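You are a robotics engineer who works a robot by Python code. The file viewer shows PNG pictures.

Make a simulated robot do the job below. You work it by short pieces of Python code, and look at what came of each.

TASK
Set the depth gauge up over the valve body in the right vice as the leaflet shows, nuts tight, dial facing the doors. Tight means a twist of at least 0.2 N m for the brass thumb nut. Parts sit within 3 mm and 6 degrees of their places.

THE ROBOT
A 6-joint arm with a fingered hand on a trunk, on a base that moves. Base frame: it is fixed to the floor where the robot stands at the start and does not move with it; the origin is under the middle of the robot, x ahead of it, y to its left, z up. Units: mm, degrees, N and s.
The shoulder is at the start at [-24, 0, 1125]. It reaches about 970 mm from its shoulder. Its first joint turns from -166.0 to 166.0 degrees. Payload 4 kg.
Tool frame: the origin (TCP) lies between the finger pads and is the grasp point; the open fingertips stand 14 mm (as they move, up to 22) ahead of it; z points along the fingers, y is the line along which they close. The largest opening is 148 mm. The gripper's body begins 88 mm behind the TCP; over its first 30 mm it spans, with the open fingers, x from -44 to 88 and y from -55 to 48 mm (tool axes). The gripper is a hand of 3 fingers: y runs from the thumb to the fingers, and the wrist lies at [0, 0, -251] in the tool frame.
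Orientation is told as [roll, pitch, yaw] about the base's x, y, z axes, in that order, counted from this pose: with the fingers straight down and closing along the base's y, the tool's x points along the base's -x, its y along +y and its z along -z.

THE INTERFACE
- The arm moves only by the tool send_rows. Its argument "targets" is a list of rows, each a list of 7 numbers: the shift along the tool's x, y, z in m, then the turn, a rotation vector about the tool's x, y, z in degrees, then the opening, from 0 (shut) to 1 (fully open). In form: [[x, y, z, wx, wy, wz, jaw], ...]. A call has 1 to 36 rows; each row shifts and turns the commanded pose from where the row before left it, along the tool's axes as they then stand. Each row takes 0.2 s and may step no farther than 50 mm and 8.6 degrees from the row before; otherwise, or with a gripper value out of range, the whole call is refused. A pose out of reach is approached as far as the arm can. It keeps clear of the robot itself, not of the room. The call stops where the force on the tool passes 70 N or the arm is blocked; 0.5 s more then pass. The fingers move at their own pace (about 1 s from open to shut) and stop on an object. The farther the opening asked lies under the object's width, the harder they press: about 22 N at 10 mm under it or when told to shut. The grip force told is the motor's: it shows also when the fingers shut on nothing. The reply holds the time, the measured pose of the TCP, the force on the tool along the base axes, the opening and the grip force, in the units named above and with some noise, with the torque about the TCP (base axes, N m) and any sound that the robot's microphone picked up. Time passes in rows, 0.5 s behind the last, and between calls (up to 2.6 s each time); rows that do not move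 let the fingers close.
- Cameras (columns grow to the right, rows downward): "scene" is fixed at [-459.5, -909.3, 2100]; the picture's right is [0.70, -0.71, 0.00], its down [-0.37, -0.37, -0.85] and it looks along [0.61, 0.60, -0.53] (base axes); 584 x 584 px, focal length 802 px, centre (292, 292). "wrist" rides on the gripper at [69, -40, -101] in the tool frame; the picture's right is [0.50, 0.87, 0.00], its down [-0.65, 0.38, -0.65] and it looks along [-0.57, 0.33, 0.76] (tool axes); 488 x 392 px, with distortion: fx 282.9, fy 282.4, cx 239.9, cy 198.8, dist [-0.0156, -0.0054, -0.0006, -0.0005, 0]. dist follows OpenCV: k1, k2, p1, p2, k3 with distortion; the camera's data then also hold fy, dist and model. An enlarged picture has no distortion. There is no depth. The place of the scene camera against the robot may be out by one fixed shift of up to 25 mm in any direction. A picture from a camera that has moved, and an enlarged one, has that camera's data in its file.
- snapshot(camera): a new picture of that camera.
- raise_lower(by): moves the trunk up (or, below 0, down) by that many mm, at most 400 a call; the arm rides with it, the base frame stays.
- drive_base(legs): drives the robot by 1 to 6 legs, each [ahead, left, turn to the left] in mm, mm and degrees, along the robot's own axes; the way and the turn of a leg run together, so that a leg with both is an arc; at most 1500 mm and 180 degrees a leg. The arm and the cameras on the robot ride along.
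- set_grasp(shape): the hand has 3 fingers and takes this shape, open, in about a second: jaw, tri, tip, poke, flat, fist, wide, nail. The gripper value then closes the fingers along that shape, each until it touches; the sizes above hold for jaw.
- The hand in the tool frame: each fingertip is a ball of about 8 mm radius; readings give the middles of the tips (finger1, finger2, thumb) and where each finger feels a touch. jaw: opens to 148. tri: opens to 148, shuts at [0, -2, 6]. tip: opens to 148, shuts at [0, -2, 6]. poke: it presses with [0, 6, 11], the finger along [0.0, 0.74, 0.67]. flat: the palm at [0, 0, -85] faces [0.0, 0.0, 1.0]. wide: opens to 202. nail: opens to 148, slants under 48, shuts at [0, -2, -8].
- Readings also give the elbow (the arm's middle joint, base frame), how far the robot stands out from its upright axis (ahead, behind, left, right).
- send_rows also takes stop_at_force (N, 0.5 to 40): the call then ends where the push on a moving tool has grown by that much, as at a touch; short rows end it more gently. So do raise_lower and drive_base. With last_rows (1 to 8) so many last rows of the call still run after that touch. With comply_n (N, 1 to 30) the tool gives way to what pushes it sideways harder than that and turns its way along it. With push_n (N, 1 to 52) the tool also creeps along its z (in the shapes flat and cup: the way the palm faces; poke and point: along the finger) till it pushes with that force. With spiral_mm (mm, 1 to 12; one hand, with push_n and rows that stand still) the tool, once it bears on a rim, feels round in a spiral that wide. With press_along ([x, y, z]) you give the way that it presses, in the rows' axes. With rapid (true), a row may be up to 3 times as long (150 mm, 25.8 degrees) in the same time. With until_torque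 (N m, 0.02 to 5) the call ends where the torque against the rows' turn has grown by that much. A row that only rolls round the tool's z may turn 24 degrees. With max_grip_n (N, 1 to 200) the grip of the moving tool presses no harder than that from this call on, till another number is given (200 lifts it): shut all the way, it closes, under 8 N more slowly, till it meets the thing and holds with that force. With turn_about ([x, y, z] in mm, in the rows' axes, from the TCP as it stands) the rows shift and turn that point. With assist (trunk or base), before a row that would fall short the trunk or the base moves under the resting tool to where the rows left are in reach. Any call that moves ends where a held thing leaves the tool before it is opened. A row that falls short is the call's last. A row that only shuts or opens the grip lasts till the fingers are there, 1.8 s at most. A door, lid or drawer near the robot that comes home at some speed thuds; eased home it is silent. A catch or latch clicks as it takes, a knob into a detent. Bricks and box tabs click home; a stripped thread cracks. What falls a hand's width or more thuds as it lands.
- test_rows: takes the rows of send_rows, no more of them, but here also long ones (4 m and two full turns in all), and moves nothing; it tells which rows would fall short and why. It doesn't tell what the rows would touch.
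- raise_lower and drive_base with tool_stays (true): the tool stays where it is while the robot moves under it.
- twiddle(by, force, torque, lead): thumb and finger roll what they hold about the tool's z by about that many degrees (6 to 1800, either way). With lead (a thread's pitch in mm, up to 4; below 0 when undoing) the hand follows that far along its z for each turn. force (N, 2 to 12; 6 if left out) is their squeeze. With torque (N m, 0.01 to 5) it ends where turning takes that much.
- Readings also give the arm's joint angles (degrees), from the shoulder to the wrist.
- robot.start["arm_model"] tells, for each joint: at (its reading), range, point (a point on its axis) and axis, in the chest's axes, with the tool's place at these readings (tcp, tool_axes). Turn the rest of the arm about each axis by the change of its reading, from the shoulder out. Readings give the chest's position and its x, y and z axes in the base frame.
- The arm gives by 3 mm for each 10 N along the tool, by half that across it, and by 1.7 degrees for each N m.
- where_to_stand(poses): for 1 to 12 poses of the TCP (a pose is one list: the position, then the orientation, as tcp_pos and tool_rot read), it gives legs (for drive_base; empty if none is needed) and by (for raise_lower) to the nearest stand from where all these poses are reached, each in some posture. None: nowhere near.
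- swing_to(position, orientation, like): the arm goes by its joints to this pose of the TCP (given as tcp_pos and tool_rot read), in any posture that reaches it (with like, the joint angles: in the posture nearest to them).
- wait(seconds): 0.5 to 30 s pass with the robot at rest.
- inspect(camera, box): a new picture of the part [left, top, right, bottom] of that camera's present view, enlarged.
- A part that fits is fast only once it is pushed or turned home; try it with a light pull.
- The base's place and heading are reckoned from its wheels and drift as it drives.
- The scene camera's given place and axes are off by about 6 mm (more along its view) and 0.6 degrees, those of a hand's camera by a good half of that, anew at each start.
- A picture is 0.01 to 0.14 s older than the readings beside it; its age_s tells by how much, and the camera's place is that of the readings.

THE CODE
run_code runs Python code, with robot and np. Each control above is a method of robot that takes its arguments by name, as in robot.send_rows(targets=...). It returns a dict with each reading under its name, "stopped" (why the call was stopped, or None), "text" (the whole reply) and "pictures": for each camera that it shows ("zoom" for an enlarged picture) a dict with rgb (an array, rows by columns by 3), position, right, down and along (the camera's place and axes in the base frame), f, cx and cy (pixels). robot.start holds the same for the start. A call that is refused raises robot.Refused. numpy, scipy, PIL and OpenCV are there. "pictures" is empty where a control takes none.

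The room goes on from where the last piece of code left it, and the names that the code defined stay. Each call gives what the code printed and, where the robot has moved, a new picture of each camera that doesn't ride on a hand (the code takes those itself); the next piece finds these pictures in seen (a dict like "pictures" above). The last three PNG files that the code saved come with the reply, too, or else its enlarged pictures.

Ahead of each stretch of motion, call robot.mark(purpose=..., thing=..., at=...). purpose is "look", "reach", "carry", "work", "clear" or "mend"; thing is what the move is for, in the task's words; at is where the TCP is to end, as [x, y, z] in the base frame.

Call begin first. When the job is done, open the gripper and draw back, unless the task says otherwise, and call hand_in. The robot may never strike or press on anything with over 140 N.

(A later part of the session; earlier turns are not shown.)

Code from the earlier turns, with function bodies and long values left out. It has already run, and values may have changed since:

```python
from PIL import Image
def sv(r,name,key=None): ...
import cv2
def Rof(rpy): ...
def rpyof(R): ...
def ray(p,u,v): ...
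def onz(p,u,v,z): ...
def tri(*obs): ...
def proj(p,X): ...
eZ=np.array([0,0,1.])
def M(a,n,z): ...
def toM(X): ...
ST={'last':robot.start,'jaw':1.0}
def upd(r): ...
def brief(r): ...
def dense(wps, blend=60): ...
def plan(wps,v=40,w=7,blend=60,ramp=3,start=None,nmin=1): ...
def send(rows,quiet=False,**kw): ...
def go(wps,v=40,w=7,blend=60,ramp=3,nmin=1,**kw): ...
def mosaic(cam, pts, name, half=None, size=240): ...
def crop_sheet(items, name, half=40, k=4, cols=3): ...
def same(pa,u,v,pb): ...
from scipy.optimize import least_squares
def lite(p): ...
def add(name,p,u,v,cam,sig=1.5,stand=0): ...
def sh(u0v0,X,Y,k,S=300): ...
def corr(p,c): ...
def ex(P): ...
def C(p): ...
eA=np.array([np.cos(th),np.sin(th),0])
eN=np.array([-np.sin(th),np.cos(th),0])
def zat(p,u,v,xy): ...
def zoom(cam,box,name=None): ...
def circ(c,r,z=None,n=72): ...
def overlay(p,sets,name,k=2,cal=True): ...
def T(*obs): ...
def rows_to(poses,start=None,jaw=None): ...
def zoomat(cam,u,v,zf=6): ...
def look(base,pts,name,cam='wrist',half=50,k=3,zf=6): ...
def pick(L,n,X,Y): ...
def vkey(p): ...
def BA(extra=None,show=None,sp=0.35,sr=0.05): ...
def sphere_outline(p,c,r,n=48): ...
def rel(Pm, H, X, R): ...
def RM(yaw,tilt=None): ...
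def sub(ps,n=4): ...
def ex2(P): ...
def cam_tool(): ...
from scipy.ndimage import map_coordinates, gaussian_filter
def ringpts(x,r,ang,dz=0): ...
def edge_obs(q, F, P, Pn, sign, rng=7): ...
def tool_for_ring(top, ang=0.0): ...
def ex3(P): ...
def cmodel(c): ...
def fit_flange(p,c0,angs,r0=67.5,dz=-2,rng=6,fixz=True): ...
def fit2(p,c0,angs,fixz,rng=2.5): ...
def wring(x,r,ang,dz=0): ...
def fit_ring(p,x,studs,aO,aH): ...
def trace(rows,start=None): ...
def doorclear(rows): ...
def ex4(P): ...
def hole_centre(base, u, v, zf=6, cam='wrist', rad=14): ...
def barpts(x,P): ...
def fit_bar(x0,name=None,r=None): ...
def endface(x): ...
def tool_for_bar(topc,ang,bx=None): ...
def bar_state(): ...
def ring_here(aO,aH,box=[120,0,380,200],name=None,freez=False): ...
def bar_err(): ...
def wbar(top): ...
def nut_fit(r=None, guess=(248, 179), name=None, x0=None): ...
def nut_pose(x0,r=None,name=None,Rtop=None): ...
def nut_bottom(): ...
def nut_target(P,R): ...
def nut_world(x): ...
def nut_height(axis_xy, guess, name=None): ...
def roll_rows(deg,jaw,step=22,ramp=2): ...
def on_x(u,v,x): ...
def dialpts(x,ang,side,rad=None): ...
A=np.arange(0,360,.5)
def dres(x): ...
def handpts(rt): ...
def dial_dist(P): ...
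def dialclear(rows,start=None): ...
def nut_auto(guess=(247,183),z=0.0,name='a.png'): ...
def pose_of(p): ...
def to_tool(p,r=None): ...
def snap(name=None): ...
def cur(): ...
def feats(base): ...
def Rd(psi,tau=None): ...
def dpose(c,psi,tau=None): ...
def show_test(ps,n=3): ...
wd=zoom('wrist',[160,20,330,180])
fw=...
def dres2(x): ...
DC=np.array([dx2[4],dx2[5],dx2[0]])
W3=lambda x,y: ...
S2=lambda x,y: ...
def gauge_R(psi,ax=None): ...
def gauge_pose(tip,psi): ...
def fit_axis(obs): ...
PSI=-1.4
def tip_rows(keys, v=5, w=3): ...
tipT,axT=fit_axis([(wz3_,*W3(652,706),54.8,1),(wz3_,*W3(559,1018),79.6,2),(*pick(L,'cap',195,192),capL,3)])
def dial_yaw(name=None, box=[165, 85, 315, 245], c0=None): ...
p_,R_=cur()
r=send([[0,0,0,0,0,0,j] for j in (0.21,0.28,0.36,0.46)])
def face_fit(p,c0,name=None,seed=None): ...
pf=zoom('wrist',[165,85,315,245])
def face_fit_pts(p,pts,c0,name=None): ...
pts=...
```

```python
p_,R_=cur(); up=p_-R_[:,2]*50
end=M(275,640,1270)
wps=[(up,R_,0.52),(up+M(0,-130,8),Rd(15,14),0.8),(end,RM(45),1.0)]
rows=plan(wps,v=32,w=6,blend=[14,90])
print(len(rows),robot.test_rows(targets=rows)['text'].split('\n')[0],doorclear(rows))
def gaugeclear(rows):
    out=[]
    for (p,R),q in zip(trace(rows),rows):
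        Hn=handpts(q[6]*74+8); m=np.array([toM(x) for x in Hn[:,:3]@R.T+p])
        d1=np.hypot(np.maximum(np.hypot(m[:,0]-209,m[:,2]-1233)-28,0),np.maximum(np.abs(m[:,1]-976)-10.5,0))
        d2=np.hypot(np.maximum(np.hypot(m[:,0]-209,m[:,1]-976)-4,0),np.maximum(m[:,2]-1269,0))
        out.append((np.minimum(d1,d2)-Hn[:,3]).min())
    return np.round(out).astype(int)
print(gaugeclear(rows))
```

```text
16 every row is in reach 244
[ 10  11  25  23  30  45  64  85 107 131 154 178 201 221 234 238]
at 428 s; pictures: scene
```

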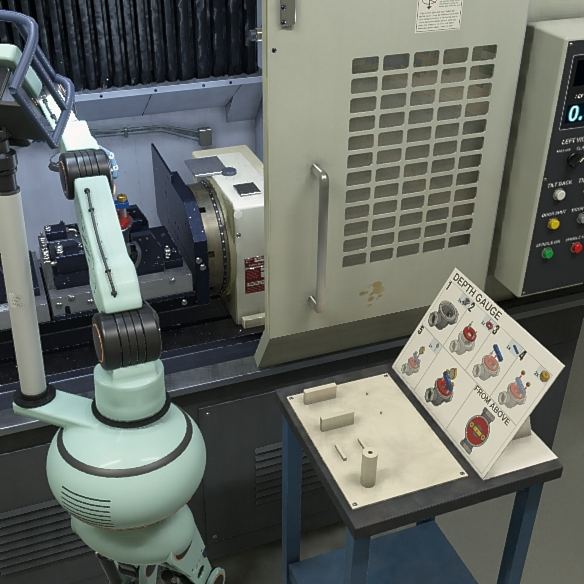

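```python
rows=plan([(up,R_,0.52)],v=18,ramp=1); j0=ST['jaw']; ST['jaw']=0.52
rows+=plan([(up+M(0,-130,8),Rd(15,14),0.8),(end,RM(45),1.0)],v=34,w=6,blend=90,ramp=3,start=(up,R_)); ST['jaw']=j0
print(len(rows),robot.test_rows(targets=rows)['text'].split('\n')[0],gaugeclear(rows))
robot.mark(purpose='clear',thing='dial gauge',at=[float(v) for v in end])
r=send(rows); print(r['text'])
w51=snap('a.png'); u,v=proj(C(w51),M(209,976,1195))[0]; print(u,v)
fz=zoomat('wrist',u,v,3); Image.fromarray(fz['rgb'][::-1,::-1]).resize((976,784),Image.BICUBIC).save('b.png')
```

```text
18 every row is in reach [ 11  12  19  25  29  25  25  38  56  78 101 125 150 175 199 221 233 238]
stopped: None | clock=431.7 tcp_pos=[511.2, 470.8, 1272.7] tool_rot=[0.0, -0.1, 20.5] force=[0.2, 0.8, 0.6] ft_torque=[0.02, -0.03, 0.01] width=146.3 gripper_force=0.0 joint angles=[-17.8, -15.9, 0.0, 111.6, -1.3, 80.4, -69.2]
clock: 431.7
tcp_pos: [511.2, 470.8, 1272.7]
tool_rot: [0.0, -0.1, 20.5]
force: [0.2, 0.8, 0.6]
ft_torque: [0.02, -0.03, 0.01]
width: 146.3
gripper_force: 0.0
shape: tip
fingertips: [[71.1, 40.5, 5.6], [-71.3, 40.9, 6.3], [0.2, -82.6, 6.1]]
joint angles: [-17.8, -15.9, 0.0, 111.6, -1.3, 80.4, -69.2]
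elbow: [248.9, 240.0, 1542.7]
joints allow a turn about the tool's z of: [240.0, -100.0]
trunk travel left (down, up): [-316.0, 1.0]
robot x, y, heading: [280.8, 277.5, 23.2]
stands out: [372.0, 260.0, 336.0, 260.0]
chest position: [248.3, 263.6, 1170.8]
chest axes: [[0.9166, 0.3938, -0.0685], [-0.3947, 0.9188, 0.0], [0.063, 0.027, 0.9976]]
349.5241546460693 324.50425759648886
at 432 s; pictures: scene, a.png, b.png
```

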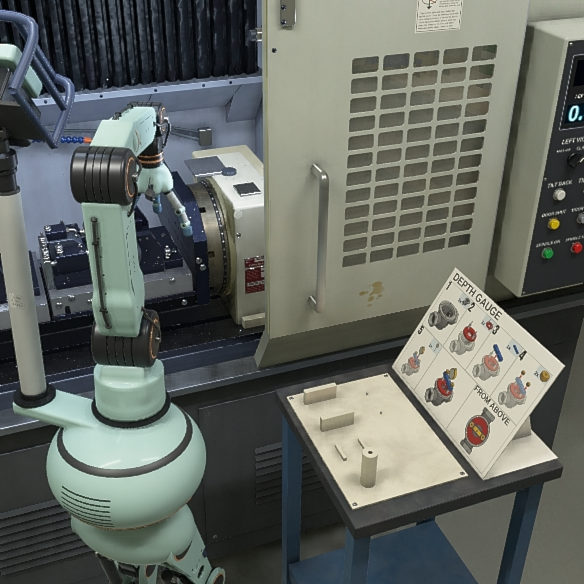

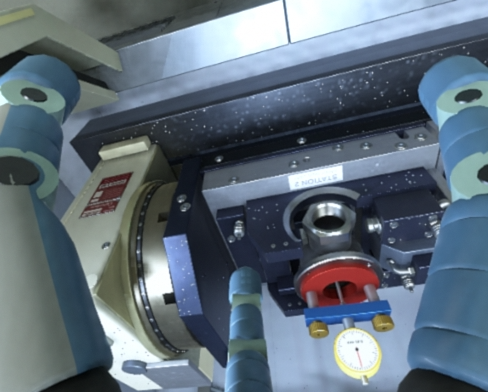

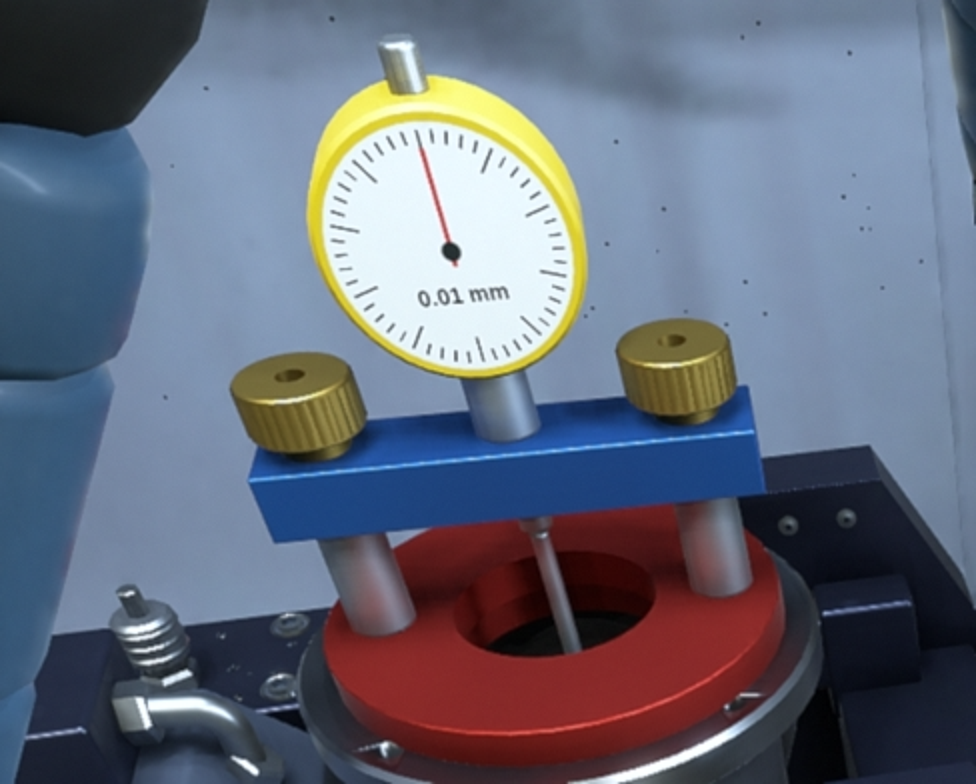

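```python
fz=zoomat('wrist',u,v-8,2.8); q=C(fz)
# tie this view to the scene at the dial's hub
hub=np.array([975-451,783-251])/2-0.25; hub=same(zoomat('wrist',u,v,3),*hub,fz); Hm=M(209,976-10.4,1232.6); o,d=ray(q,*hub); sft=o+d*((Hm-o)@d)-Hm; print('view shift',sft)
xd=np.array([1232.6,-90.4,28,20.8,*M(209,976,0)[:2]]); SA=-2.3
xf=np.r_[M(209.2,975.6,1141.8),0,0,-2.3]
S=[dialpts(xd,A[::10],1,24.8),wring(xf,57.9,np.arange(0,360,4)),circ(M(209.3,975.5,1131.8),65.6,n=100),wbar(M(209,975.6,1188)),np.vstack([circ(c_,12.9,1204.2,n=30) for c_ in wring(xf,42.95,[0,180])]),circ(M(209,976,1188),7.5,n=24)]
overlay(fz,[s_+sft for s_ in S],'a.png',k=3); Image.open('a.png').rotate(180).save('a.png')
```

```text
view shift [ 0.9 -0.7 -1. ]
at 432 s; pictures: a.png
```

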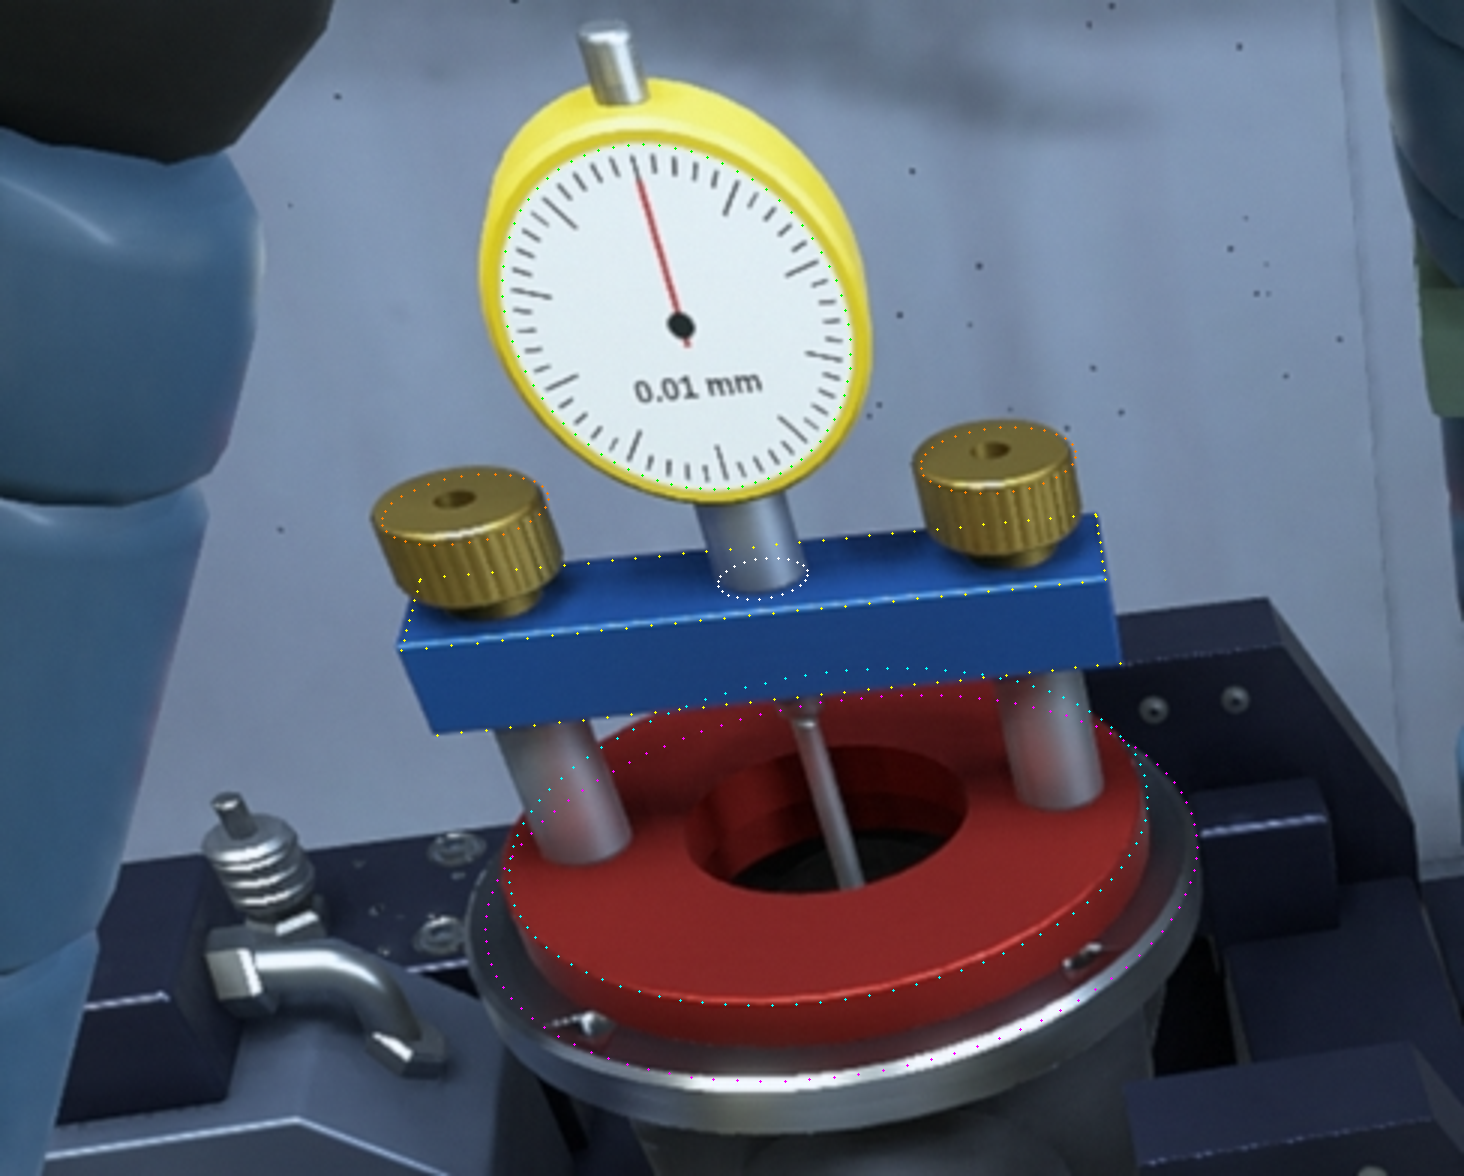

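Request:
hand_in()

```text
Handed in.
```

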